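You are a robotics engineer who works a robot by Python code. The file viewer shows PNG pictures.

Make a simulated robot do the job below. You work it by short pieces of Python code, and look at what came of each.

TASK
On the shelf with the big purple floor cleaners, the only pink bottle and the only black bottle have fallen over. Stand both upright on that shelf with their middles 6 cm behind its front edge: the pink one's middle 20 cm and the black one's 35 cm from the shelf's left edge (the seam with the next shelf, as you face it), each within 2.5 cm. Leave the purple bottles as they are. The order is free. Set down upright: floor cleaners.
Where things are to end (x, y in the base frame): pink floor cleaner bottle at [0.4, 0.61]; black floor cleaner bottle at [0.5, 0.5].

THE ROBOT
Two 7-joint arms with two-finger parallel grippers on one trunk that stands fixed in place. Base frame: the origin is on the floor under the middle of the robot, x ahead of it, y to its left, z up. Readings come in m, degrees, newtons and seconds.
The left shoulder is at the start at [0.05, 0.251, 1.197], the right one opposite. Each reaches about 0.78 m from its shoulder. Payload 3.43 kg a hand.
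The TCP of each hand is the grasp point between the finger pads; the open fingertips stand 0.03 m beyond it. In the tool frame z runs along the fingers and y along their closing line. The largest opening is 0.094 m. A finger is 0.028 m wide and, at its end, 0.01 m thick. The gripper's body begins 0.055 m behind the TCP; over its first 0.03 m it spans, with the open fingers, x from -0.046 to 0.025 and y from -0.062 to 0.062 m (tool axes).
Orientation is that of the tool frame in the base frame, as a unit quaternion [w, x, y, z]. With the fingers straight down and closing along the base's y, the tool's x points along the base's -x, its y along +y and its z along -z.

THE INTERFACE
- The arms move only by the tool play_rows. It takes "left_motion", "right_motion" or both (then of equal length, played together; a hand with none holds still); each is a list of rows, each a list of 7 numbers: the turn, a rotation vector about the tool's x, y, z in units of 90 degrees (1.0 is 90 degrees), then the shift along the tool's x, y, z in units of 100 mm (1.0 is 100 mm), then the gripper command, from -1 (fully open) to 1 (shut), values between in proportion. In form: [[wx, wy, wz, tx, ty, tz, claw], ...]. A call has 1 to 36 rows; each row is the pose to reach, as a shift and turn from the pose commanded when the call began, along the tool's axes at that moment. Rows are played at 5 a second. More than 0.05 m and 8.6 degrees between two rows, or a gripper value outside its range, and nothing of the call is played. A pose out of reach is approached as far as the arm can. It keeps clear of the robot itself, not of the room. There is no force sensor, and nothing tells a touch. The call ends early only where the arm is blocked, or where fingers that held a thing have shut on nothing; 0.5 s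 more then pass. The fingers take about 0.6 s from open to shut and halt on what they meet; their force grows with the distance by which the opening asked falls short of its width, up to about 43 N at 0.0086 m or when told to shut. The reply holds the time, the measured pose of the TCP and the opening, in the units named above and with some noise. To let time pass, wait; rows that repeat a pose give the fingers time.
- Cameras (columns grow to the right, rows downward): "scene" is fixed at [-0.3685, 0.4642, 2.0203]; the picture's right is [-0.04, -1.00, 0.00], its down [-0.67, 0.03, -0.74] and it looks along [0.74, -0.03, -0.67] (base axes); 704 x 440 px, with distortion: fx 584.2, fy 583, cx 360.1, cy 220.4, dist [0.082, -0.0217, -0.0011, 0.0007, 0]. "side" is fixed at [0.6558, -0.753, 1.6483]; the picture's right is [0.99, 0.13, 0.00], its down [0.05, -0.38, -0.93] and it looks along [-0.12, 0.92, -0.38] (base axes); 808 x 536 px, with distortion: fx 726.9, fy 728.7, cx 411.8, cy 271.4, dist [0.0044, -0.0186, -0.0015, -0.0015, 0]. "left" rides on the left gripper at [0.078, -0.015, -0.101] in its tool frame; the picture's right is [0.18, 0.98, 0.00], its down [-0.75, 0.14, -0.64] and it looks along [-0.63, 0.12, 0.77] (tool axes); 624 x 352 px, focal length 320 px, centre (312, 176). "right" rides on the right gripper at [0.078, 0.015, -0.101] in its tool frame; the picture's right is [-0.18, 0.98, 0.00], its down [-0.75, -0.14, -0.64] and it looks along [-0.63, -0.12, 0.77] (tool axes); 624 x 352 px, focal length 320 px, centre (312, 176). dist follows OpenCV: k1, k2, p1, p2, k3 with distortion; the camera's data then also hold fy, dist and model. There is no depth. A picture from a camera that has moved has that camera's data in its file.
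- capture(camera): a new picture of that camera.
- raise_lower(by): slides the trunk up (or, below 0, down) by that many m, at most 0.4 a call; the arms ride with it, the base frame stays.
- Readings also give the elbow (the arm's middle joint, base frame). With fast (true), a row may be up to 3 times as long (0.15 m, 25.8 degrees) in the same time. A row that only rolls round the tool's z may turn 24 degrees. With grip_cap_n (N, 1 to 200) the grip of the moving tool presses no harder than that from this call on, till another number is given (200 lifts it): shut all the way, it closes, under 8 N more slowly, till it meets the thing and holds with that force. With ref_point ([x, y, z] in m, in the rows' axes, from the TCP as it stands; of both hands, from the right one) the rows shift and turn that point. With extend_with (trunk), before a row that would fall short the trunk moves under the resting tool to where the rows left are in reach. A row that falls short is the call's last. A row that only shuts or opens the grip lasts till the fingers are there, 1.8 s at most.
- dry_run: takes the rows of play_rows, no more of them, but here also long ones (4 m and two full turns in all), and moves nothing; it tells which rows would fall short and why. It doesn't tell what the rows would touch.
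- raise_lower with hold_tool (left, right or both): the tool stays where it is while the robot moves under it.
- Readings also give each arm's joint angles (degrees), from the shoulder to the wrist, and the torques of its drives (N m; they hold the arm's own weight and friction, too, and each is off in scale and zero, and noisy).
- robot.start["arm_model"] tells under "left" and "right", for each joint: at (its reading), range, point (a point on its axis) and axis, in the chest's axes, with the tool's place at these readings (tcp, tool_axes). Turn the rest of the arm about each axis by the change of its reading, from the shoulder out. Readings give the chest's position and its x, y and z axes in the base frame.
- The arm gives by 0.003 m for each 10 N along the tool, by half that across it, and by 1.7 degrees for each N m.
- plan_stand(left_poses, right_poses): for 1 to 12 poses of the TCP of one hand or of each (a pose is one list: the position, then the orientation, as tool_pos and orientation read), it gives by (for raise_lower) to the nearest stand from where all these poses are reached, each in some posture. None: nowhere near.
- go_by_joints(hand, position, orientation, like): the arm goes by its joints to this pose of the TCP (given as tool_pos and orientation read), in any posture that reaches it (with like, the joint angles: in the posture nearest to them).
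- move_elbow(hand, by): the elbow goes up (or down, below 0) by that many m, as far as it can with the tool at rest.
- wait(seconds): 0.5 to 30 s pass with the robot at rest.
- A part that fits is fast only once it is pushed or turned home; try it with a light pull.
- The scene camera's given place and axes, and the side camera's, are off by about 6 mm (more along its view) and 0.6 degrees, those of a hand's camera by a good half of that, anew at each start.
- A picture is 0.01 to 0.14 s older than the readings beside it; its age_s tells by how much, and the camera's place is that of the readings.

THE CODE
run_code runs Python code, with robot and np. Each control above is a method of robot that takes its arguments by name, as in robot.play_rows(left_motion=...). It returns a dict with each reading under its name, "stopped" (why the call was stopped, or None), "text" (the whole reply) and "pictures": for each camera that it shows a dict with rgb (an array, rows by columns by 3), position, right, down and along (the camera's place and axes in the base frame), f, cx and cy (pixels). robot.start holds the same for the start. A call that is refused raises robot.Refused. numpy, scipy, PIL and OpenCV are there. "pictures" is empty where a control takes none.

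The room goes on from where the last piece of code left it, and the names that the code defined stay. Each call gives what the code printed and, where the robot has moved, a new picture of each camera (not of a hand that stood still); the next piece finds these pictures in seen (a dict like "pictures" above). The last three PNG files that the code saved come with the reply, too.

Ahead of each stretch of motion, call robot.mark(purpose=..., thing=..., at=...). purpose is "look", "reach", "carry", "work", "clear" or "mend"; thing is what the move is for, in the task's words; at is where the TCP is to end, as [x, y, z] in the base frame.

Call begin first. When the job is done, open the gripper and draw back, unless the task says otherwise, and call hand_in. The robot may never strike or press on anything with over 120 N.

Request:
begin()

```text
The code runs in /workdir/runs/start0.
clock: 0.0
left_tool_pos: [0.1547, 0.2335, 1.3814]
left_orientation: [-0.001, -0.001, 1.0, 0.0]
left_width: 0.0937
left_joint angles: [17.5, 141.5, 45.7, 104.6, -12.7, 115.2, -129.4]
left_joint torques: [1.33, 3.41, 1.23, -4.06, 0.16, 0.01, 0.0]
left_elbow: [-0.0084, 0.4246, 1.4338]
right_tool_pos: [0.4866, -0.3616, 1.3429]
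right_orientation: [0.001, -0.001, 1.0, 0.0]
right_width: 0.094
right_joint angles: [134.2, -7.8, 108.8, 41.4, 51.5, 115.2, 145.1]
right_joint torques: [12.04, 0.2, -1.48, -2.93, 0.08, 0.03, 0.22]
right_elbow: [0.2665, -0.2273, 1.3996]
trunk travel left (down, up): [-0.412, 0.019]
chest position: [-0.0004, 0.0006, 1.1969]
chest axes: [[1.0, 0.0004, 0.0], [-0.0004, 1.0, 0.0], [0.0, 0.0, 1.0]]
at 0 s; pictures: scene, right, left, side
```

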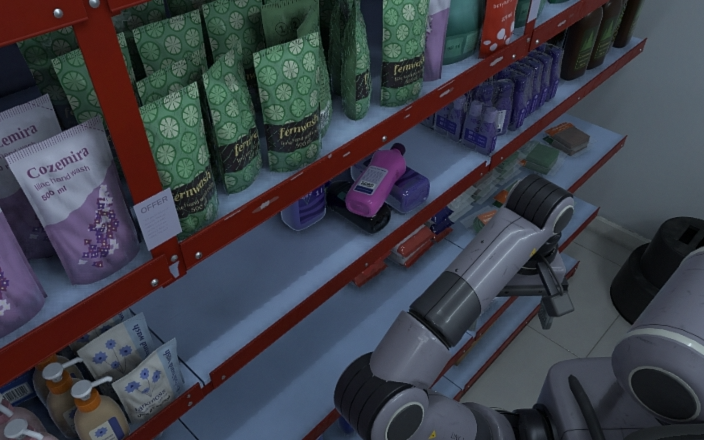

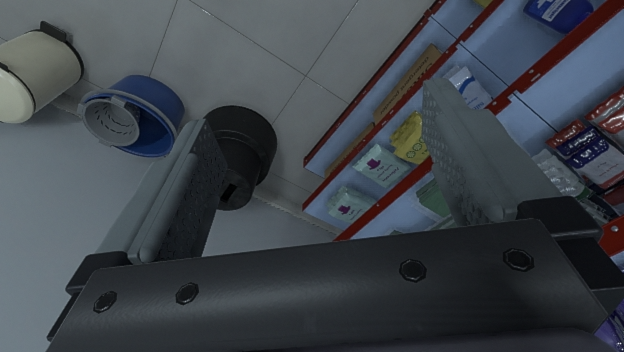

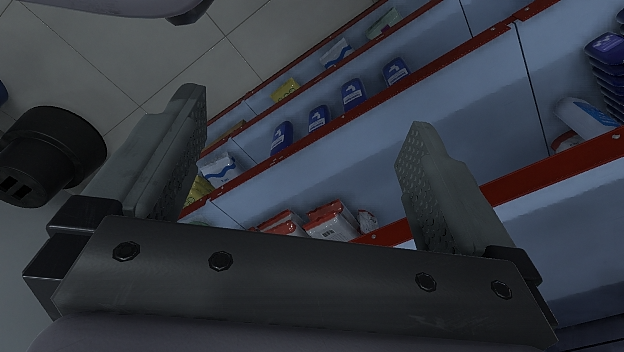

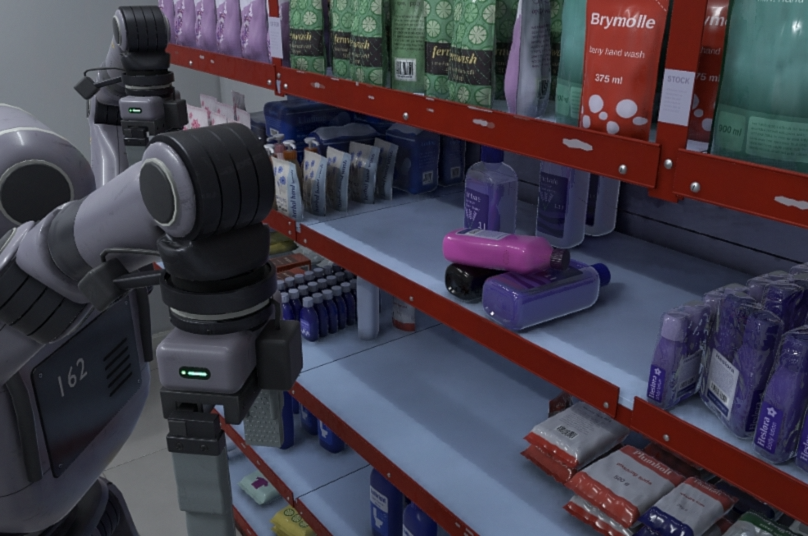

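```python
import cv2, json
from PIL import Image
S=robot.start
print(S.keys())
for k,v in S.items():
    if k not in('pictures',): print(k, v)
for c,p in S['pictures'].items():
    print(c,{k:(v if k!='rgb' else v.shape) for k,v in p.items()})
def crop(p,box,s,name):
    x0,y0,x1,y1=box
    im=cv2.resize(p['rgb'][y0:y1,x0:x1],None,fx=s,fy=s,interpolation=cv2.INTER_CUBIC)
    Image.fromarray(im).save(name)
crop(S['pictures']['scene'],(260,110,480,270),5,'a.png')
crop(S['pictures']['side'],(420,120,660,350),4,'b.png')
```

```text
dict_keys(['stopped', 'text', 'clock', 'left_tool_pos', 'left_orientation', 'left_width', 'left_joint angles', 'left_joint torques', 'left_elbow', 'right_tool_pos', 'right_orientation', 'right_width', 'right_joint angles', 'right_joint torques', 'right_elbow', 'trunk travel left (down, up)', 'chest position', 'chest axes', 'pictures', 'arm_model'])
stopped None
text clock: 0.0
left_tool_pos: [0.1547, 0.2335, 1.3814]
left_orientation: [-0.001, -0.001, 1.0, 0.0]
left_width: 0.0937
left_joint angles: [17.5, 141.5, 45.7, 104.6, -12.7, 115.2, -129.4]
left_joint torques: [1.33, 3.41, 1.23, -4.06, 0.16, 0.01, 0.0]
left_elbow: [-0.0084, 0.4246, 1.4338]
right_tool_pos: [0.4866, -0.3616, 1.3429]
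right_orientation: [0.001, -0.001, 1.0, 0.0]
right_width: 0.094
right_joint angles: [134.2, -7.8, 108.8, 41.4, 51.5, 115.2, 145.1]
right_joint torques: [12.04, 0.2, -1.48, -2.93, 0.08, 0.03, 0.22]
right_elbow: [0.2665, -0.2273, 1.3996]
trunk travel left (down, up): [-0.412, 0.019]
chest position: [-0.0004, 0.0006, 1.1969]
chest axes: [[1.0, 0.0004, 0.0], [-0.0004, 1.0, 0.0], [0.0, 0.0, 1.0]]
clock 0.0
left_tool_pos [0.1547, 0.2335, 1.3814]
left_orientation [-0.001, -0.001, 1.0, 0.0]
left_width 0.0937
left_joint angles [17.5, 141.5, 45.7, 104.6, -12.7, 115.2, -129.4]
left_joint torques [1.33, 3.41, 1.23, -4.06, 0.16, 0.01, 0.0]
left_elbow [-0.0084, 0.4246, 1.4338]
right_tool_pos [0.4866, -0.3616, 1.3429]
right_orientation [0.001, -0.001, 1.0, 0.0]
right_width 0.094
right_joint angles [134.2, -7.8, 108.8, 41.4, 51.5, 115.2, 145.1]
right_joint torques [12.04, 0.2, -1.48, -2.93, 0.08, 0.03, 0.22]
right_elbow [0.2665, -0.2273, 1.3996]
trunk travel left (down, up) [-0.412, 0.019]
chest position [-0.0004, 0.0006, 1.1969]
chest axes [[1.0, 0.0004, 0.0], [-0.0004, 1.0, 0.0], [0.0, 0.0, 1.0]]
arm_model {'left': {'at': [17.46, 141.54, 45.7, 104.62, -12.75, 115.16, -129.41], 'range': [[-66.0, 170.0], [-23.0, 147.0], [-147.0, 147.0], [2.0, 144.0], [-164.0, 164.0], [-115.0, 115.0], [-172.0, 172.0]], 'point': [[0.05, 0.1867, 0.0], [0.05, 0.2511, 0.0], [0.029, 0.3067, 0.0667], [-0.0093, 0.425, 0.235], [0.0418, 0.3698, 0.2918], [0.1544, 0.2328, 0.3751], [0.1544, 0.2328, 0.3201]], 'axis': [[0.0, -1.0, 0.0], [0.9539, 0.0, 0.3001], [0.235, -0.6219, -0.747], [0.8131, 0.5469, -0.1996], [-0.5747, 0.6993, -0.4252], [0.7725, 0.635, 0.0001], [-0.0001, -0.0001, 1.0]], 'slides': [False, False, False, False, False, False, False], 'tcp': [0.1544, 0.2329, 0.1851], 'tool_axes': [[-1.0, -0.0001, -0.0001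], [-0.0001, 1.0, 0.0001], [0.0001, 0.0001, -1.0]]}, 'right': {'at': [134.24, -7.84, 108.84, 41.36, 51.55, 115.16, 145.13], 'range': [[-66.0, 170.0], [-23.0, 147.0], [-147.0, 147.0], [2.0, 144.0], [-164.0, 164.0], [-115.0, 115.0], [-172.0, 172.0]], 'point': [[0.05, -0.1867, 0.0], [0.05, -0.2511, 0.0], [0.1134, -0.239, 0.0617], [0.2676, -0.2293, 0.2029], [0.3406, -0.2611, 0.2533], [0.4861, -0.3624, 0.3366], [0.4861, -0.3624, 0.2816]], 'axis': [[0.0, -1.0, 0.0], [0.6976, 0.0, -0.7164], [0.7097, 0.1363, 0.6911], [0.6288, 0.3198, -0.7088], [0.7426, -0.5173, 0.4254], [0.5716, 0.8205, -0.0001], [0.0001, -0.0002, -1.0]], 'slides': [False, False, False, False, False, False, False], 'tcp': [0.4861, -0.3625, 0.1466], 'tool_axes': [[-1.0, -0.0002, -0.0001], [-0.0002, 1.0, -0.0002], [0.0001, -0.0002, -1.0]]}}
scene {'position': array([-0.3685,  0.4642,  2.0203]), 'right': array([-0.0425, -0.9991,  0.    ]), 'down': array([-0.6689,  0.0284, -0.7428]), 'along': array([ 0.7421, -0.0315, -0.6695]), 'f': 584.2, 'cx': 360.1, 'cy': 220.4, 'fy': 583.0, 'dist': array([ 0.082 , -0.0217, -0.0011,  0.0007,  0.    ]), 'model': 'radial', 'age_s': 0.053, 'rgb': (440, 704, 3)}
right {'position': array([ 0.4081, -0.3481,  1.4457]), 'right': array([0.1825, 0.9832, 0.0014]), 'down': array([ 0.7534, -0.1408,  0.6423]), 'along': array([ 0.6317, -0.1162, -0.7664]), 'f': 320.0, 'cx': 312.0, 'cy': 176.0, 'age_s': 0.047, 'rgb': (352, 624, 3)}
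left {'position': array([0.0766, 0.219 , 1.484 ]), 'right': array([-1.844e-01,  9.828e-01,  7.000e-04]), 'down': array([0.7532, 0.1409, 0.6426]), 'along': array([ 0.6315,  0.119 , -0.7662]), 'f': 320.0, 'cx': 312.0, 'cy': 176.0, 'age_s': 0.035, 'rgb': (352, 624, 3)}
side {'position': array([ 0.6558, -0.753 ,  1.6483]), 'right': array([0.9921, 0.1252, 0.    ]), 'down': array([ 0.0475, -0.3765, -0.9252]), 'along': array([-0.1159,  0.9179, -0.3794]), 'f': 726.9, 'cx': 411.8, 'cy': 271.4, 'fy': 728.7, 'dist': array([ 0.0044, -0.0186, -0.0015, -0.0015,  0.    ]), 'model': 'radial', 'age_s': 0.108, 'rgb': (536, 808, 3)}
at 0 s; pictures: a.png, b.png
```

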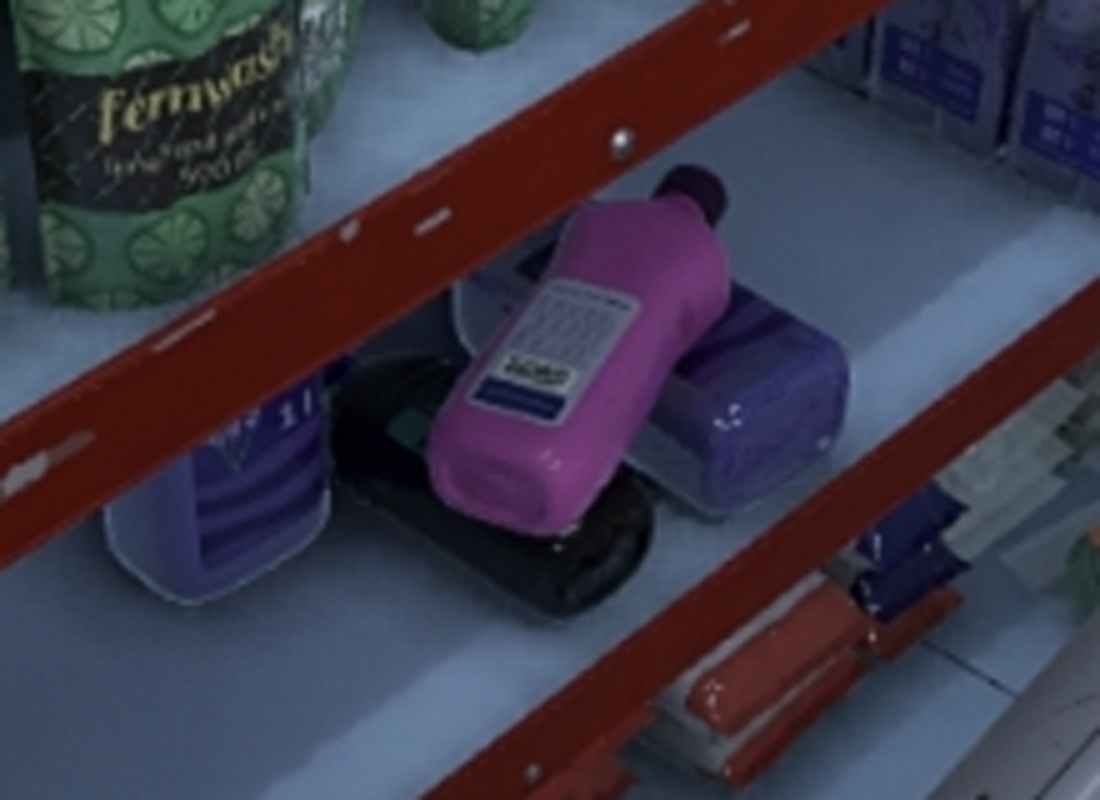

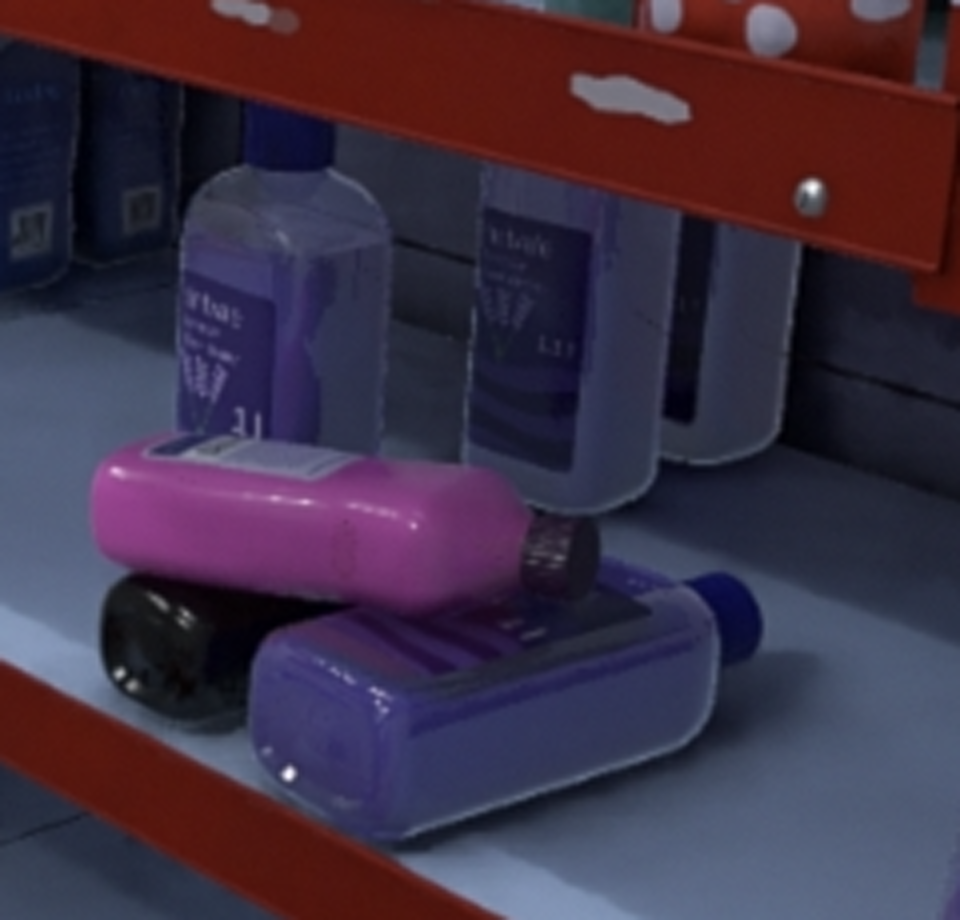

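```python
from scipy.spatial.transform import Rotation as R
def cap(c,n=1):
    ps=[]
    for i in range(n):
        r=robot.capture(camera=c); ps.append(r['pictures'][c])
    p=dict(ps[-1]); p['rgb']=np.mean([q['rgb'].astype(float) for q in ps],0).round().astype(np.uint8)
    return p
def KD(p):
    K=np.array([[p['f'],0,p['cx']],[0,p.get('fy',p['f']),p['cy']],[0,0,1.]]); D=np.array(p.get('dist',np.zeros(5)),float)
    return K,D
def Rc(p): return np.array([p['right'],p['down'],p['along']])
def ray(p,uv):
    K,D=KD(p)
    x=cv2.undistortPoints(np.array([[uv]],float),K,D)[0,0]
    d=Rc(p).T@np.array([x[0],x[1],1]); return np.array(p['position']),d/np.linalg.norm(d)
def proj(p,X):
    K,D=KD(p); X=np.atleast_2d(X)
    Y=(X-p['position'])@Rc(p).T
    return cv2.projectPoints(Y.astype(float),np.zeros(3),np.zeros(3),K,D)[0][:,0]
def tri(*obs):
    A=np.zeros((3,3));b=np.zeros(3);rs=[]
    for p,uv in obs:
        o,d=ray(p,uv);M=np.eye(3)-np.outer(d,d);A+=M;b+=M@o;rs.append((o,M))
    X=np.linalg.solve(A,b)
    return X,[round(float(np.linalg.norm(M@(X-o))),4) for o,M in rs]
def onz(p,uv,z):
    o,d=ray(p,uv); return o+d*(z-o[2])/d[2]
def view(p,box,s,name,gam=0.7,grid=20,pts=None,lines=None):
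    x0,y0,x1,y1=box
    im=(255*(p['rgb'][y0:y1,x0:x1]/255.)**gam).astype(np.uint8)
    im=cv2.resize(im,None,fx=s,fy=s,interpolation=cv2.INTER_CUBIC)
    f=lambda u,v:(int(round((u-x0+.5)*s-.5)),int(round((v-y0+.5)*s-.5)))
    if grid:
        for u in range((x0//grid+1)*grid,x1,grid):
            a=f(u,0)[0]; cv2.line(im,(a,0),(a,8),(255,255,0),1); cv2.putText(im,str(u),(a-12,20),0,.4,(255,255,0),1)
            for v in range((y0//grid+1)*grid,y1,grid): cv2.circle(im,f(u,v),1,(255,255,0),-1)
        for v in range((y0//grid+1)*grid,y1,grid):
            a=f(0,v)[1]; cv2.line(im,(0,a),(8,a),(255,255,0),1); cv2.putText(im,str(v),(10,a+4),0,.4,(255,255,0),1)
    if pts is not None:
        for u,v in proj(p,np.array(pts)):
            if abs(u)<5000 and abs(v)<5000: cv2.circle(im,f(u,v),2,(0,255,0),-1)
    if lines is not None:
        for L in lines:
            q=proj(p,np.array(L))
            if np.abs(q).max()>5000: continue
            for a,b in zip(q[:-1],q[1:]): cv2.line(im,f(*a),f(*b),(0,255,0),1)
    Image.fromarray(im).save(name)
np.set_printoptions(precision=4,suppress=True)
sc=cap('scene',8); sd=cap('side',8); lf0=cap('left',6); rt0=cap('right',6)
view(sc,(0,0,704,440),2,'a.png',grid=50)
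view(sd,(0,0,808,536),2,'b.png',grid=50)
view(lf0,(0,0,624,352),2,'c.png',grid=50)
```

```text
at 0 s; pictures: a.png, b.png, c.png
```

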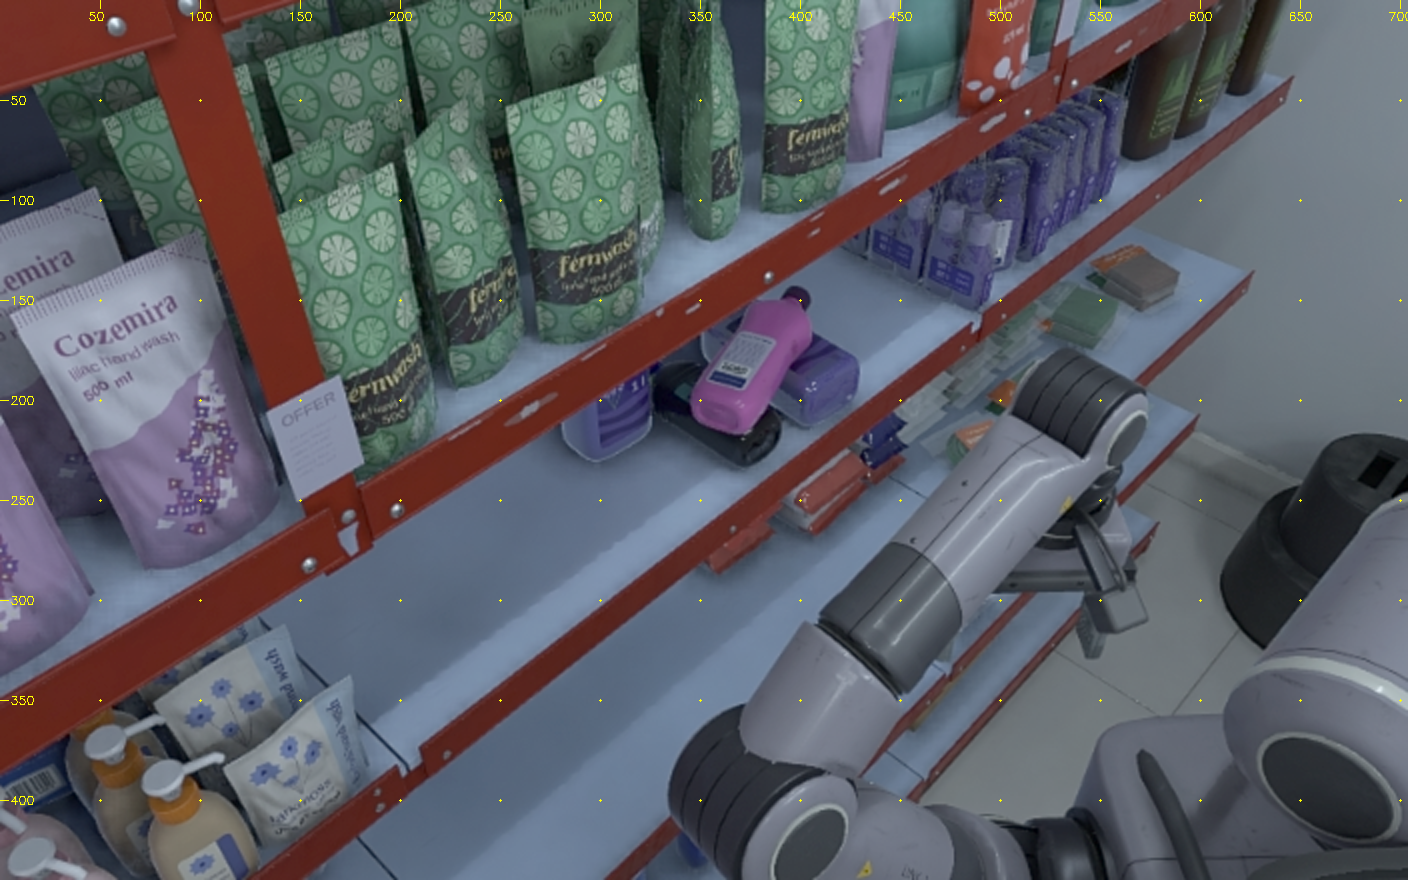

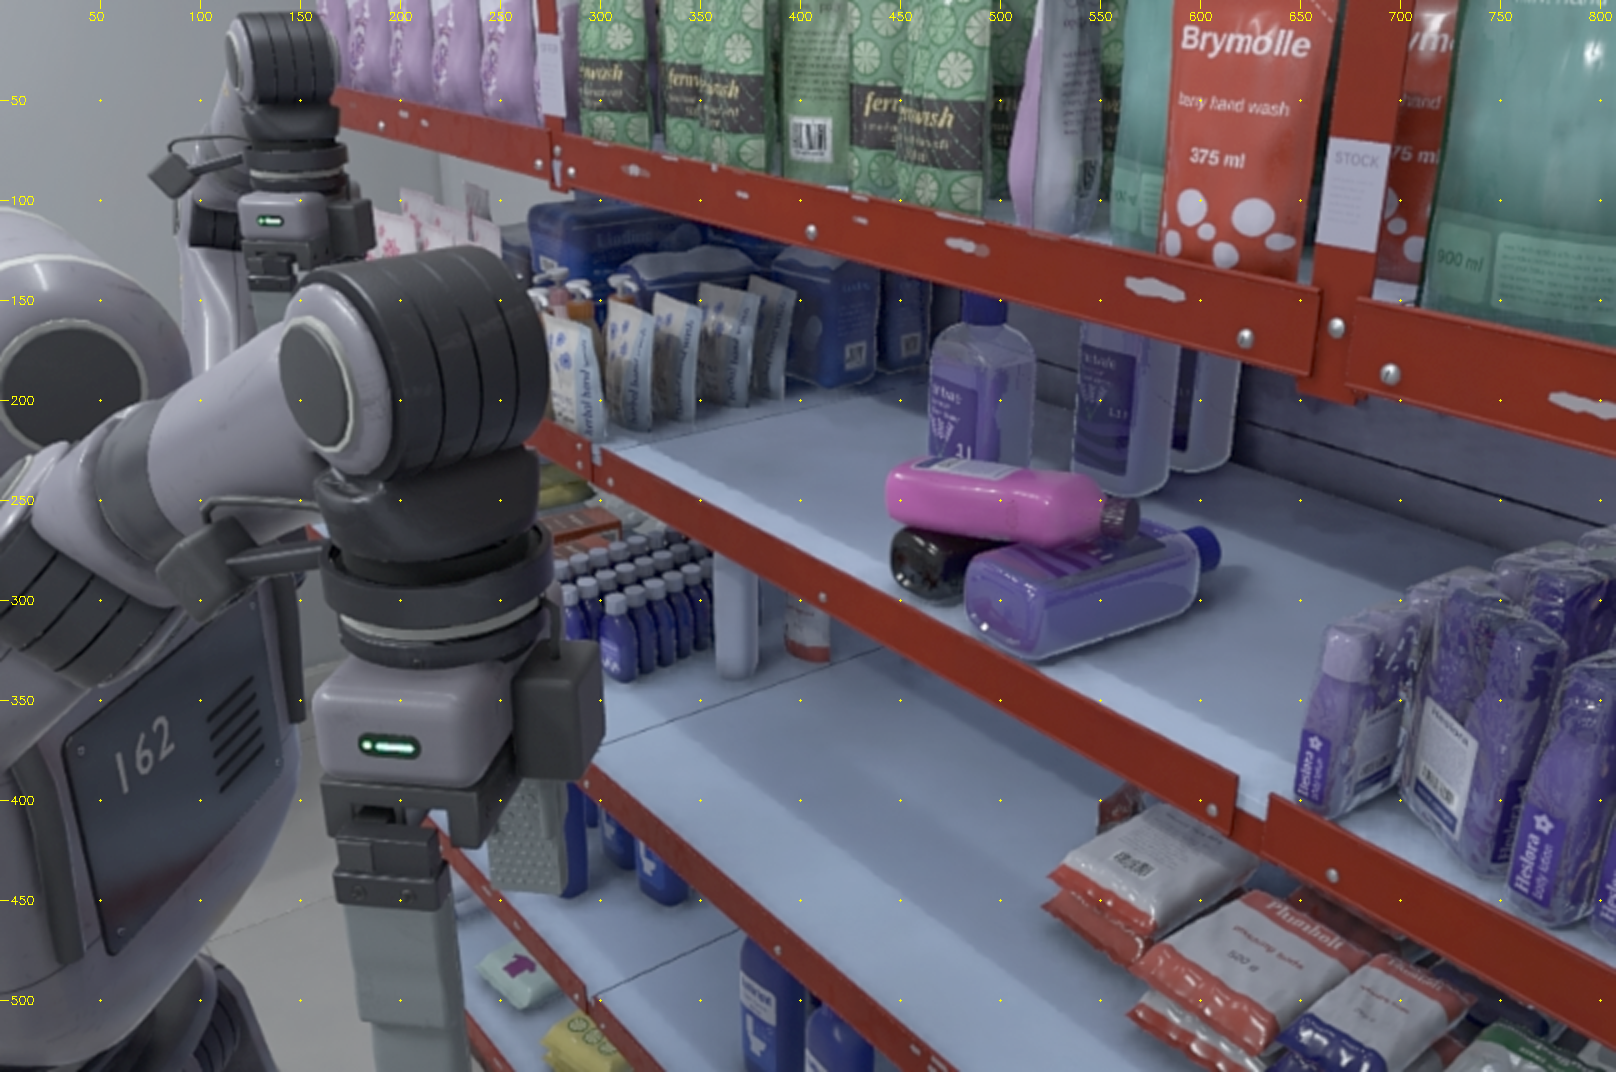

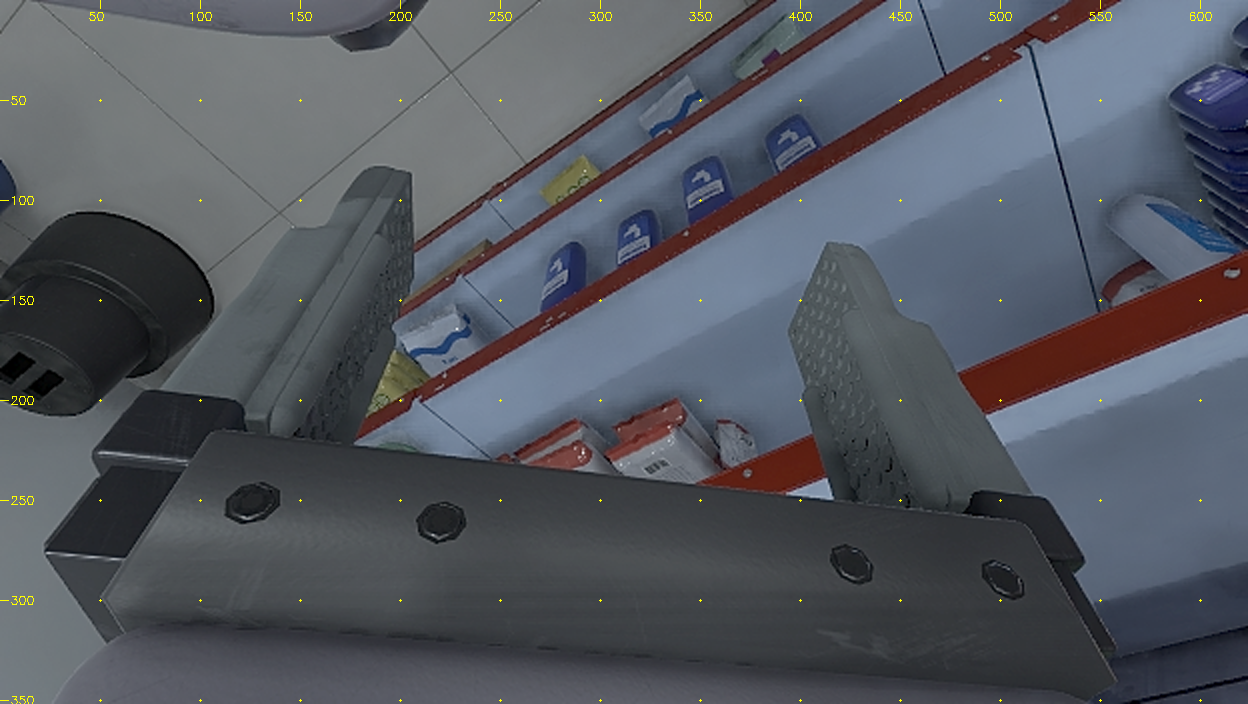

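```python
F={'upL':((198.5,255),(285.5,85.5)),'upM':((384,138),(405.5,116)),'upR':((514.5,56),(622.5,169)),'postL':((174,258),(278.5,75.5)),'postR':((528,39.5),(668,163.5)),
'upLL':((154.5,282.5),(269,82)),'upRR':((537,41.5),(695,187)),
'shL':((223,377),(305,241)),'shM':((366.5,264),(411,298.5)),'shR':((481,174),(606,404.5)),'shRR':((501.5,158),(666,437.5)),
'lipL':((210,373.5),(300,225.5)),'lipR':((485,161.5),(618,387))}
for k,(a,b) in F.items(): print(k,*tri((sc,a),(sd,b)))
print(tri((sc,F['shL'][0]),(sd,F['shL'][1]),(lf0,(616,136))),tri((sc,F['shM'][0]),(sd,F['shM'][1]),(lf0,(373.5,236))))
view(sc,(140,220,400,430),5,'a.png')
view(sc,(340,20,560,240),5,'b.png')
view(sd,(420,120,720,460),4,'c.png')
```

```text
upL [0.2223 0.6673 1.4379] [0.0057, 0.0057]
upM [0.5    0.3858 1.437 ] [0.0036, 0.0036]
upR [0.792  0.0853 1.438 ] [0.0029, 0.0029]
postL [0.2017 0.6934 1.4537] [0.0053, 0.0053]
postR [0.8336 0.0494 1.4544] [0.003, 0.003]
upLL [0.1733 0.7168 1.4374] [0.0054, 0.0054]
upRR [0.8578 0.02   1.4373] [0.0028, 0.0028]
shL [0.2383 0.6854 1.1097] [0.004, 0.004]
shM [0.5042 0.4149 1.1105] [0.0038, 0.0038]
shR [0.8082 0.1074 1.1104] [0.0033, 0.0033]
shRR [0.8741 0.0405 1.1101] [0.0031, 0.0031]
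lipL [0.2256 0.7009 1.1398] [0.0031, 0.0031]
lipR [0.8191 0.0998 1.1422] [0.004, 0.004]
(array([0.2388, 0.6843, 1.1079]), [0.003, 0.0054, 0.0032]) (array([0.5043, 0.414 , 1.1102]), [0.0034, 0.0042, 0.0013])
at 0 s; pictures: a.png, b.png, c.png
```

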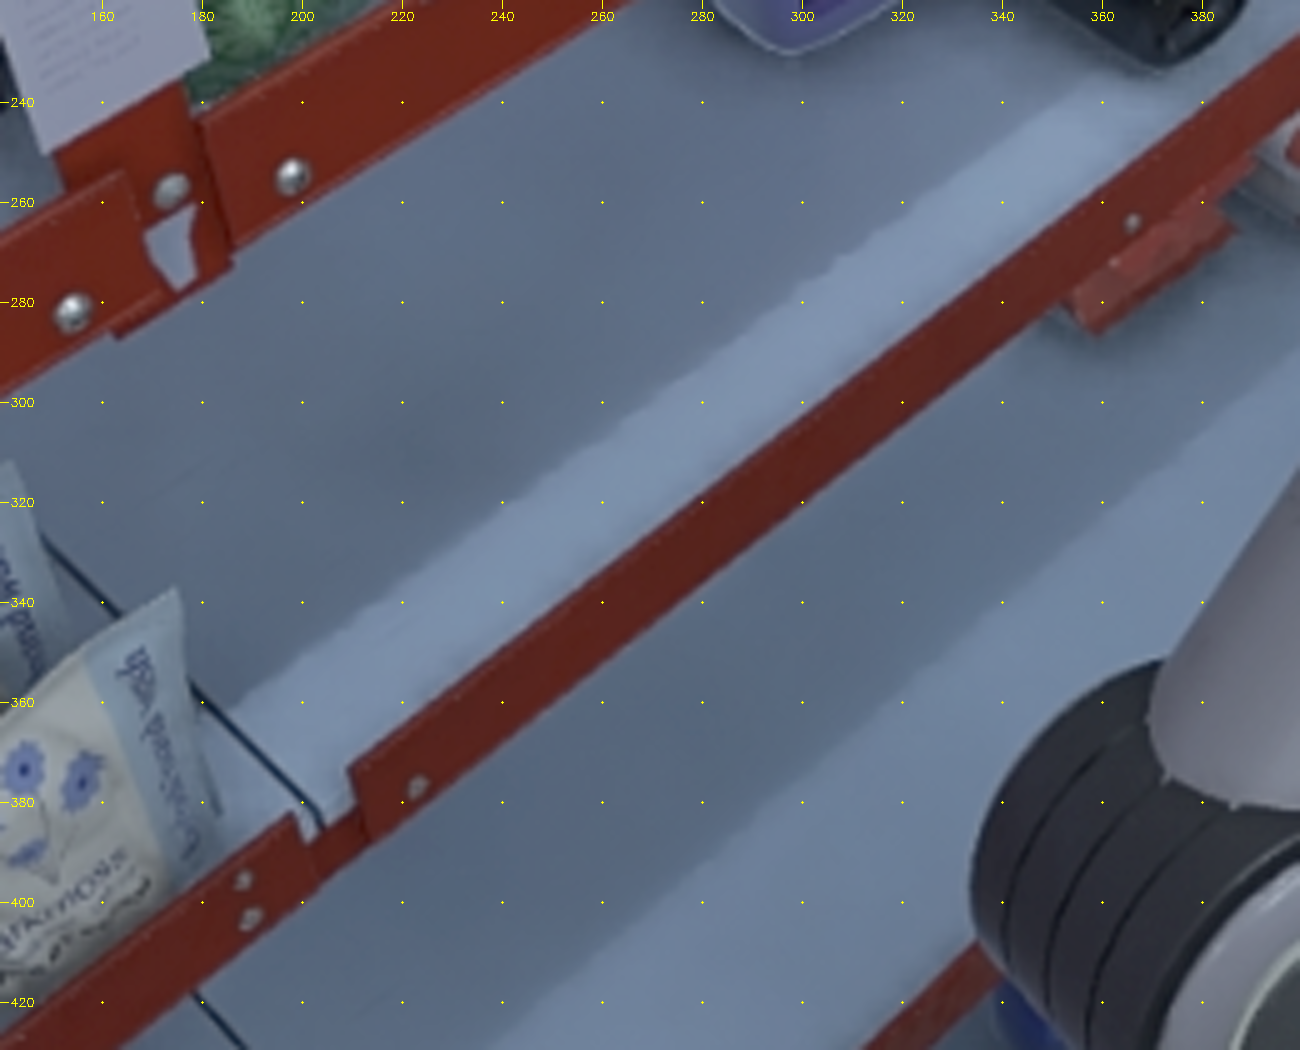

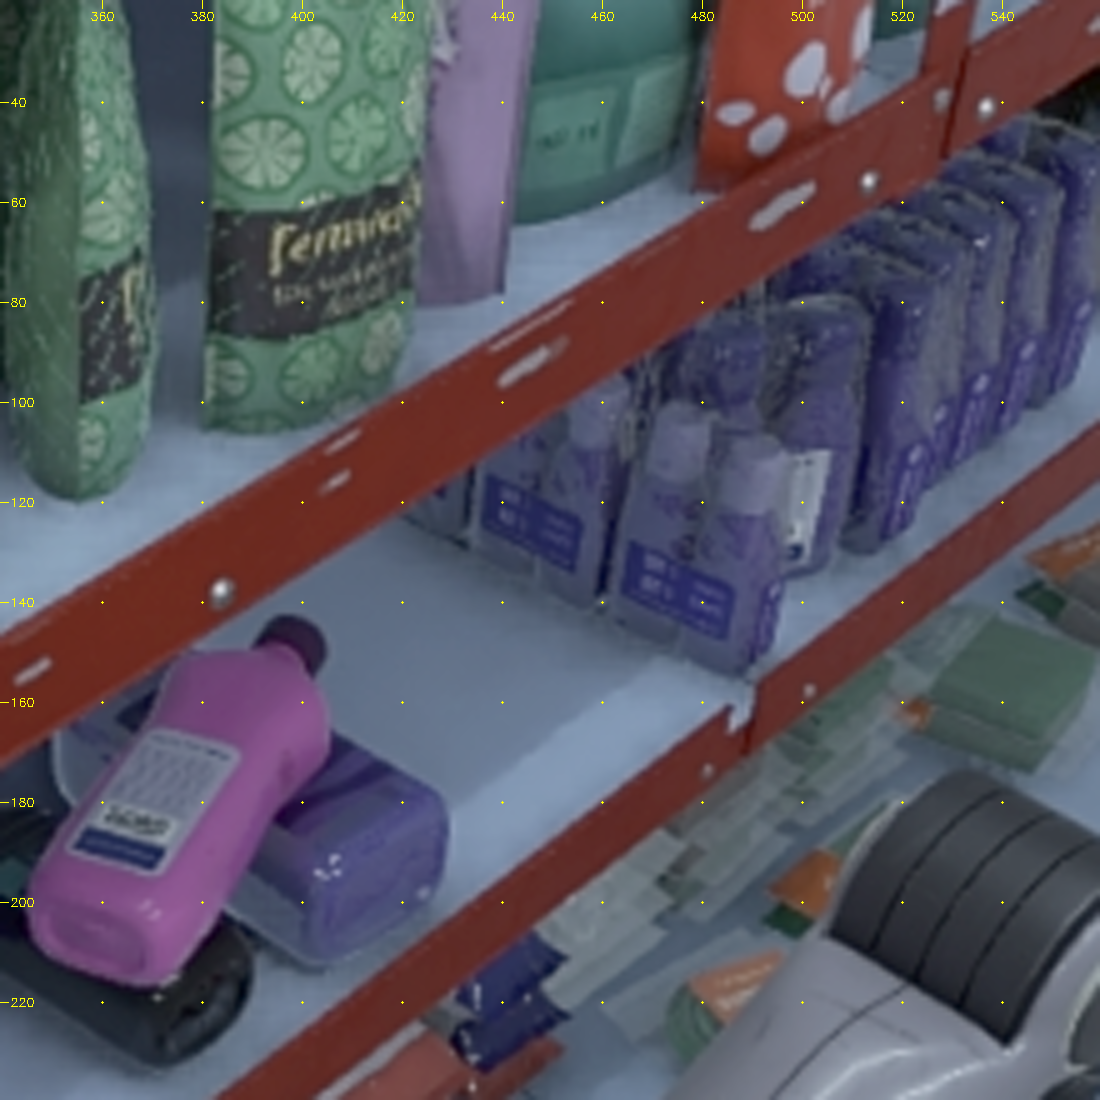

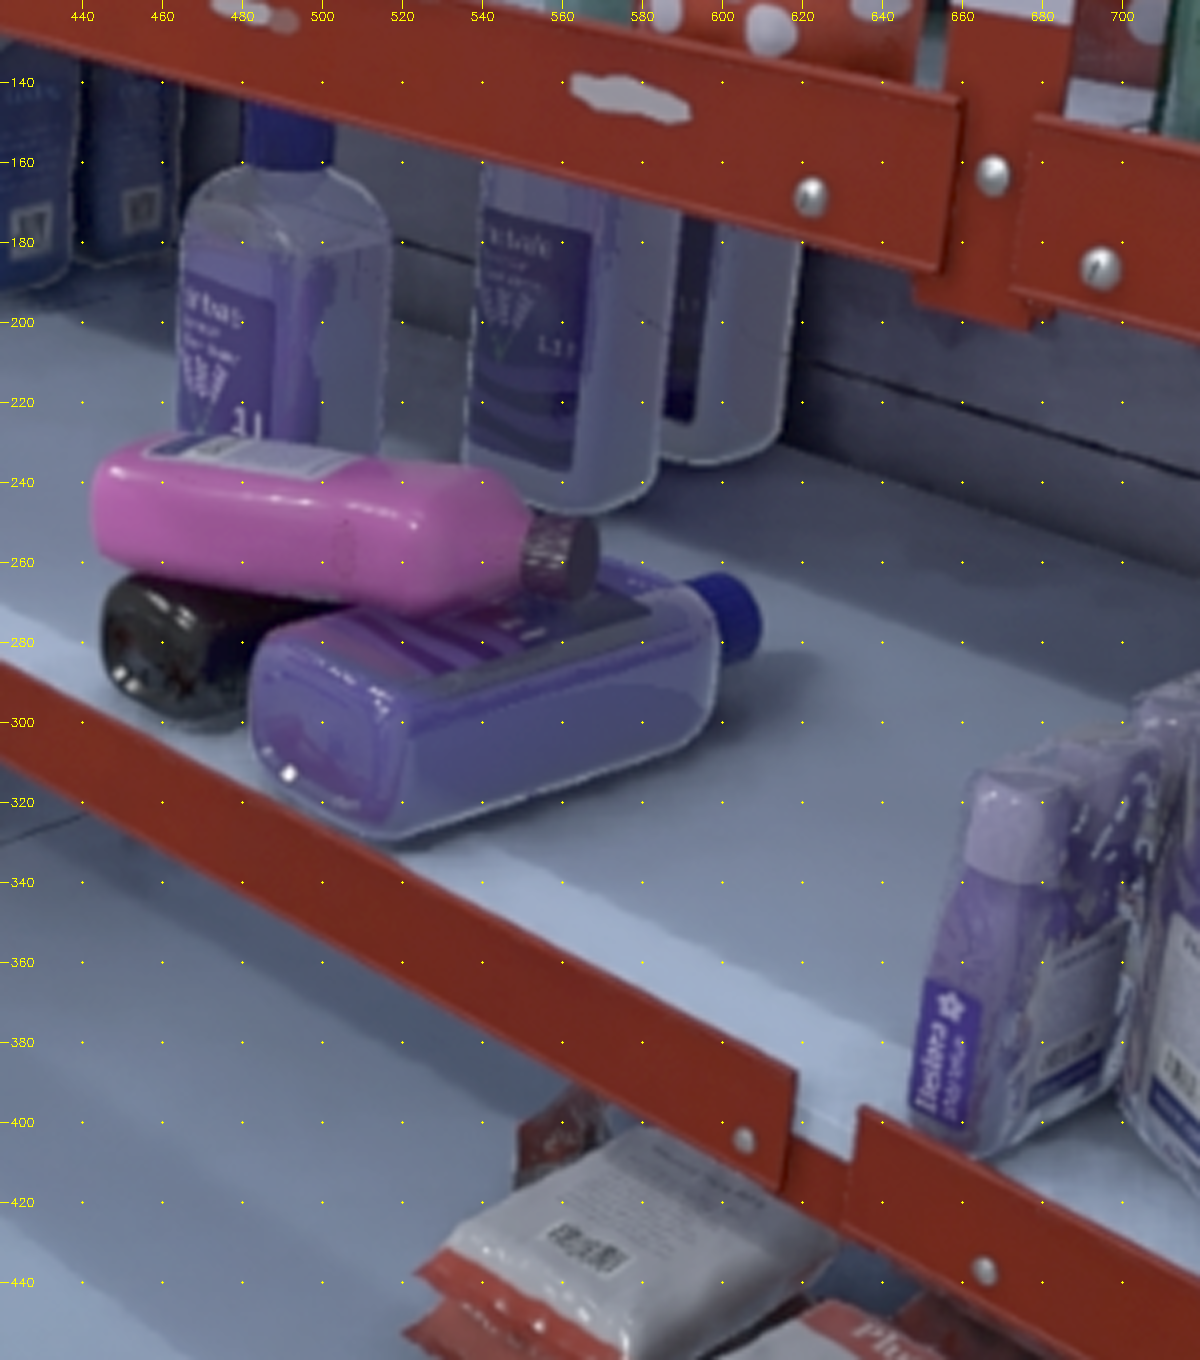

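```python
sc=cap('scene',16); sd=cap('side',16)
view(sc,(275,130,440,245),8,'a.png',gam=0.5,grid=10)
view(sd,(435,215,620,340),8,'b.png',gam=0.5,grid=10)
view(sd,(255,180,360,270),10,'c.png',gam=0.7,grid=10)
```

```text
at 0 s; pictures: a.png, b.png, c.png
```

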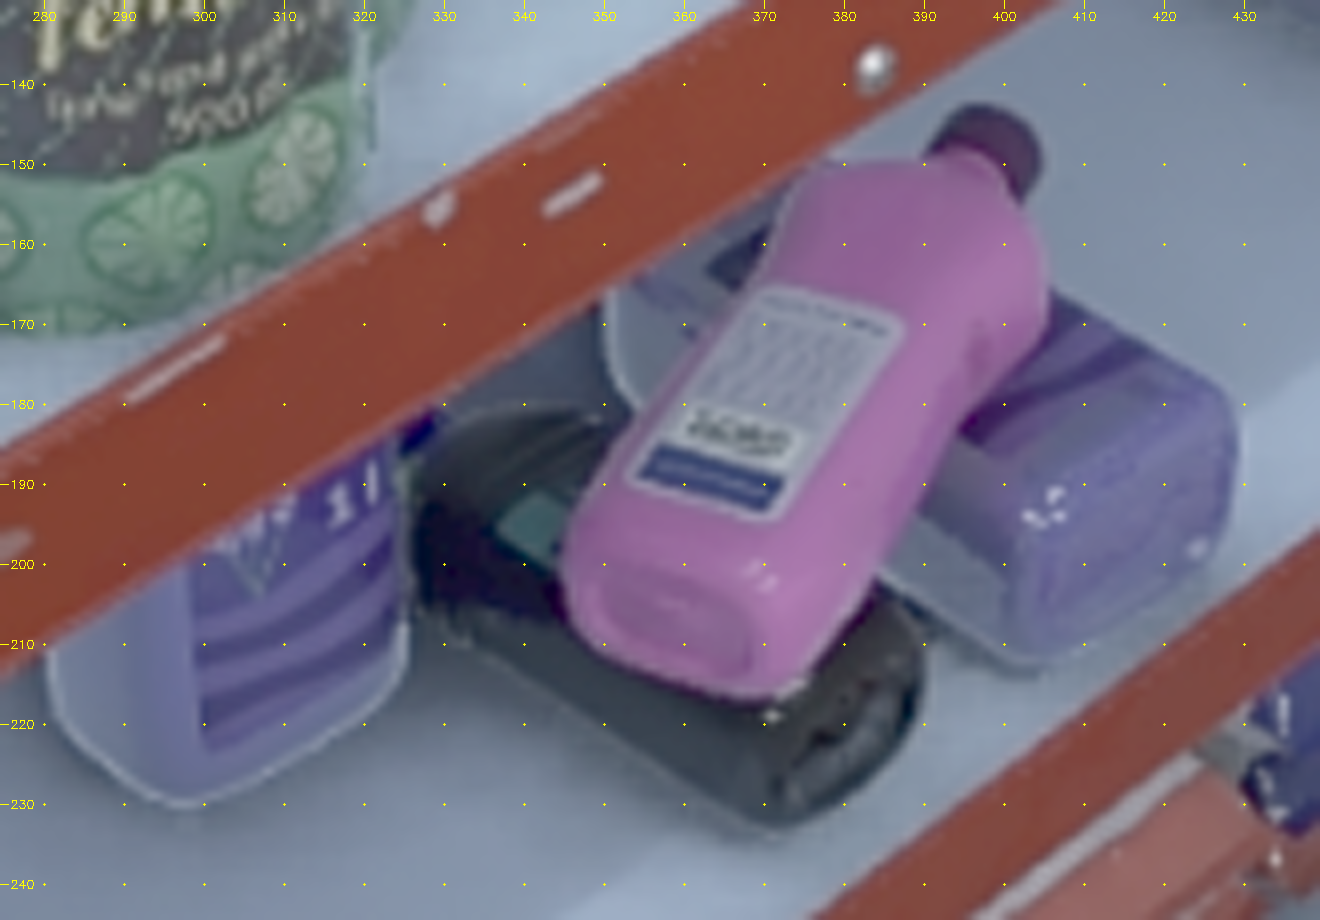

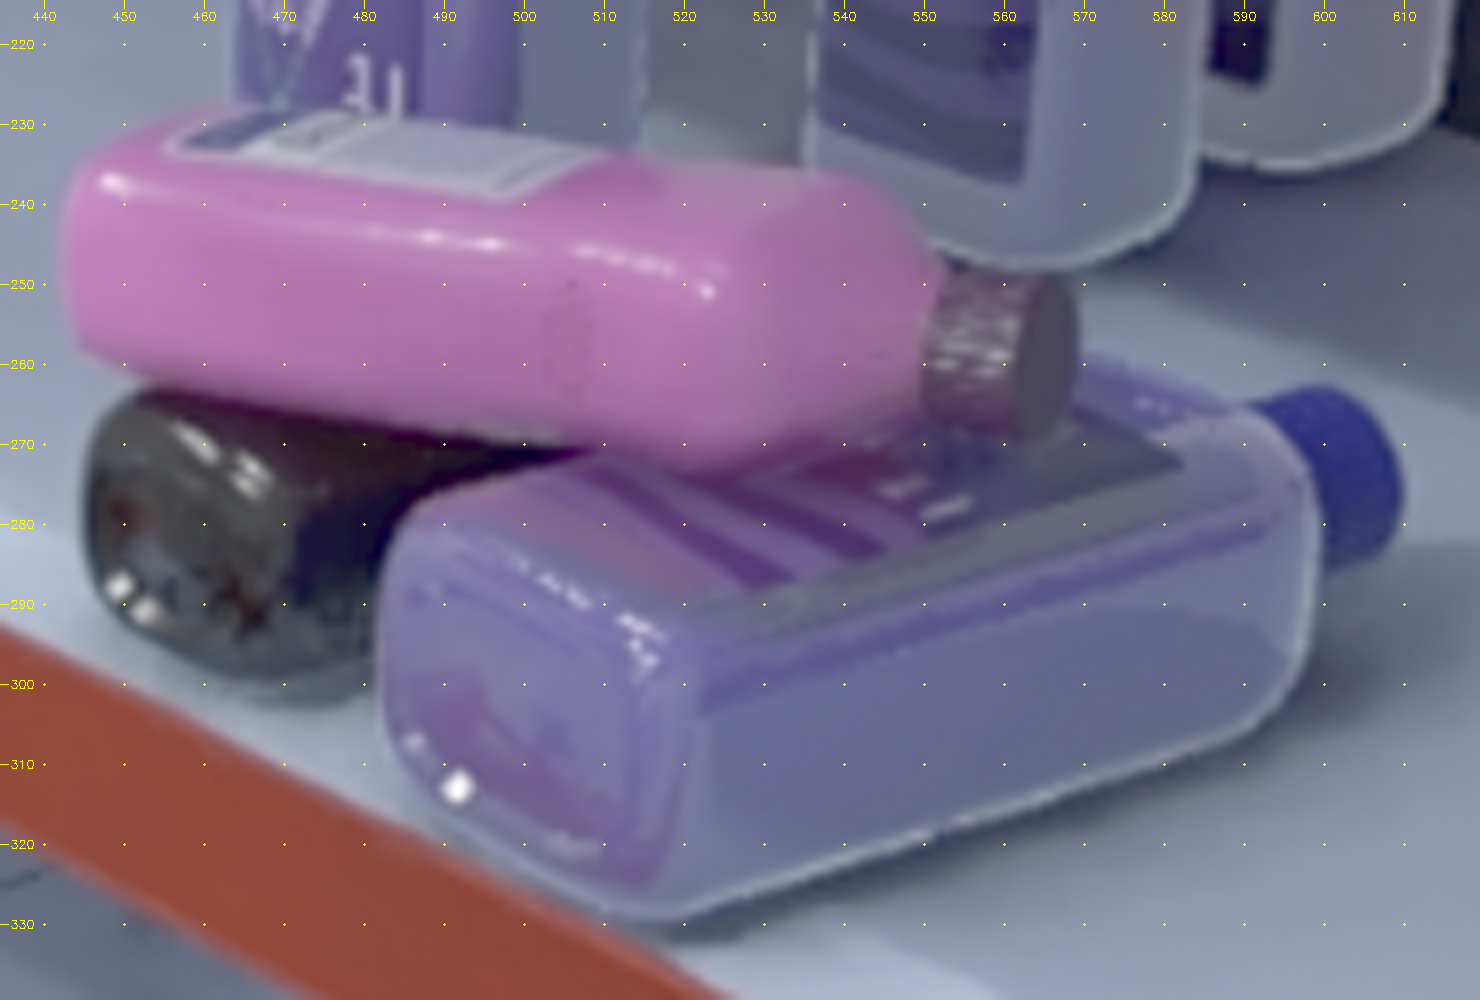

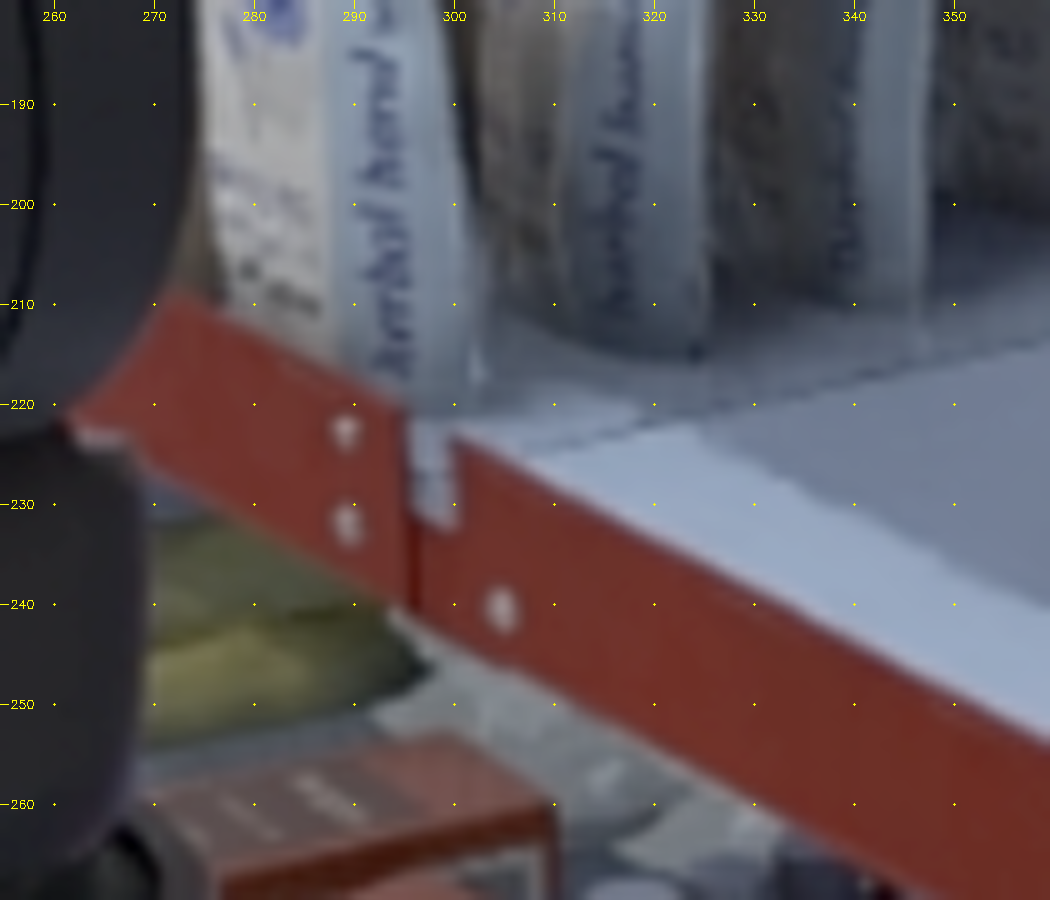

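```python
from scipy.optimize import least_squares
OBS={k:{'sc':a,'sd':b} for k,(a,b) in F.items()}
OBS['lipL']={'sc':(209.3,373.3),'sd':(299.8,223)}
OBS['shL']={'sc':(223,377),'sd':(304.8,240.5),'lf0':(616,136)}
OBS['shM']['lf0']=(373.5,236); OBS['shM']['sc']=(366,264)
OBS['shR']={'sc':(481,173.5),'sd':(605.5,404.4)}
OBS['shRR']={'sc':(501.4,157.7),'sd':(665.6,437.2)}
OBS['upR']={'sc':(513.5,55.8),'sd':(622.3,168.8)}
OBS['upRR']={'sc':(536.7,41),'sd':(694.7,186.6)}
OBS['n1']={'sc':(188.3,395.7),'sd':(289.2,222.6)}
OBS['n2']={'sc':(189.8,403.2),'sd':(289.4,232.2)}
OBS['lab1']={'sc':(371.8,195),'sd':(454.5,233.8)}
OBS['lab2']={'sc':(388,169.3),'sd':(498.5,239.6)}
OBS['lab3']={'sc':(369.3,164.8),'sd':(511,233.3)}
CAM0={'sc':sc,'sd':sd,'lf0':lf0}
def adj(p,x):
    q=dict(p); Rm=R.from_rotvec(x[3:]).as_matrix()
    q['position']=np.array(p['position'])+x[:3]
    for k in('right','down','along'): q[k]=Rm@np.array(p[k])
    return q
def BA(CAM0,OBS,verbose=True):
    names=list(CAM0); keys=list(OBS)
    X0=np.array([tri(*[(CAM0[c],uv) for c,uv in OBS[k].items()])[0] for k in keys])
    def res(x):
        cs={c:adj(CAM0[c],x[6*i:6*i+6]) for i,c in enumerate(names)}
        X=x[6*len(names):].reshape(-1,3); r=[]
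        for i,c in enumerate(names):
            s=1 if c in('sc','sd') else .55
            r+=list(x[6*i:6*i+3]/(.004*s))+list(x[6*i+3:6*i+6]/(np.radians(.4)*s))
        for k,P in zip(keys,X):
            for c,uv in OBS[k].items(): r+=list((proj(cs[c],P)[0]-uv)/.6)
        return np.array(r)
    o=least_squares(res,np.r_[np.zeros(6*len(names)),X0.ravel()],x_scale=.01)
    cs={c:adj(CAM0[c],o.x[6*i:6*i+6]) for i,c in enumerate(names)}
    if verbose:
        for i,c in enumerate(names): print(c,o.x[6*i:6*i+3],np.degrees(o.x[6*i+3:6*i+6]))
        print('cost',o.cost,np.abs(o.fun).max())
    return cs,dict(zip(keys,o.x[6*len(names):].reshape(-1,3)))
C,P=BA(CAM0,OBS)
SC,SD=C['sc'],C['sd']
u=P['shRR']-P['shL'];u[2]=0;u/=np.linalg.norm(u); n=np.array([-u[1],u[0],0]); zz=np.array([0,0,1.])
print(u,n,np.degrees(np.arctan2(u[1],u[0])))
def onplane(p,uv,X0,N):
    o,d=ray(p,uv); return o+d*((X0-o)@N)/(d@N)
O=onplane(SC,(204,384.7),P['lipL']+.002*n,n); print('seam',O)
O[2]=0
M=np.array([u,n,zz]).T
toS=lambda X:(np.array(X)-O)@M
toB=lambda X:np.array(X)@M.T+O
for k in P: print(k,P[k],toS(P[k]))
print('surface',toS(onplane(SD,(625,406.5),P['lipR']+.002*n,n)))
print('lip bottom',toS(onplane(SD,(615,417),P['lipR'],n)))
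print('upper rail bottom',toS(onplane(SD,(654,187),P['upR']+.002*n,n)),'post bottom',toS(onplane(SD,(676,202),P['postR']+.002*n,n)))
```

```text
sc [0.0023 0.0002 0.    ] [-0.1484 -0.004   0.145 ]
sd [-0.0009 -0.0016 -0.0003] [-0.1353 -0.3941  0.2338]
lf0 [-0.0004  0.0004  0.0001] [0.0633 0.0537 0.0176]
cost 5.324227168162502 1.404023524716962
[ 0.7048 -0.7094  0.    ] [0.7094 0.7048 0.    ] -45.18402804543383
seam [0.2155 0.7108 1.1189]
upL [0.2199 0.6655 1.4346] [ 0.0352 -0.0289  1.4346]
upM [0.4979 0.386  1.4356] [ 0.4295 -0.0287  1.4356]
upR [0.7912 0.0895 1.4381] [ 0.8465 -0.0296  1.4381]
postL [0.1992 0.6916 1.4504] [ 0.0021 -0.0251  1.4504]
postR [0.8328 0.052  1.4549] [ 0.9024 -0.0265  1.4549]
upLL [0.171  0.7148 1.4338] [-0.0342 -0.0288  1.4338]
upRR [0.8573 0.0233 1.4383] [ 0.9401 -0.0294  1.4383]
shL [0.2377 0.683  1.1061] [ 0.0353 -0.0038  1.1061]
shM [0.5046 0.4145 1.1081] [ 0.414  -0.0038  1.1081]
shR [0.8092 0.1073 1.1108] [ 0.8465 -0.0043  1.1108]
shRR [0.8754 0.0412 1.1107] [ 0.9401 -0.0038  1.1107]
lipL [0.2239 0.6996 1.1399] [ 0.0139 -0.002   1.1399]
lipR [0.8207 0.1004 1.1425] [ 0.8596 -0.001   1.1425]
n1 [0.1899 0.7312 1.1281] [-0.0325 -0.0038  1.1281]
n2 [0.1891 0.7326 1.1055] [-0.0341 -0.0034  1.1055]
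lab1 [0.5795 0.4    1.2388] [0.477  0.0391 1.2388]
lab2 [0.654  0.3603 1.2473] [0.5577 0.0639 1.2473]
lab3 [0.6741 0.4    1.2453] [0.5437 0.1063 1.2453]
surface [0.8731 0.001  1.1192]
lip bottom [ 0.8615 -0.001   1.0975]
upper rail bottom [ 0.8899 -0.0276  1.4261] post bottom [ 0.9178 -0.0245  1.415 ]
at 0 s; pictures: none, as the robot has not moved
```

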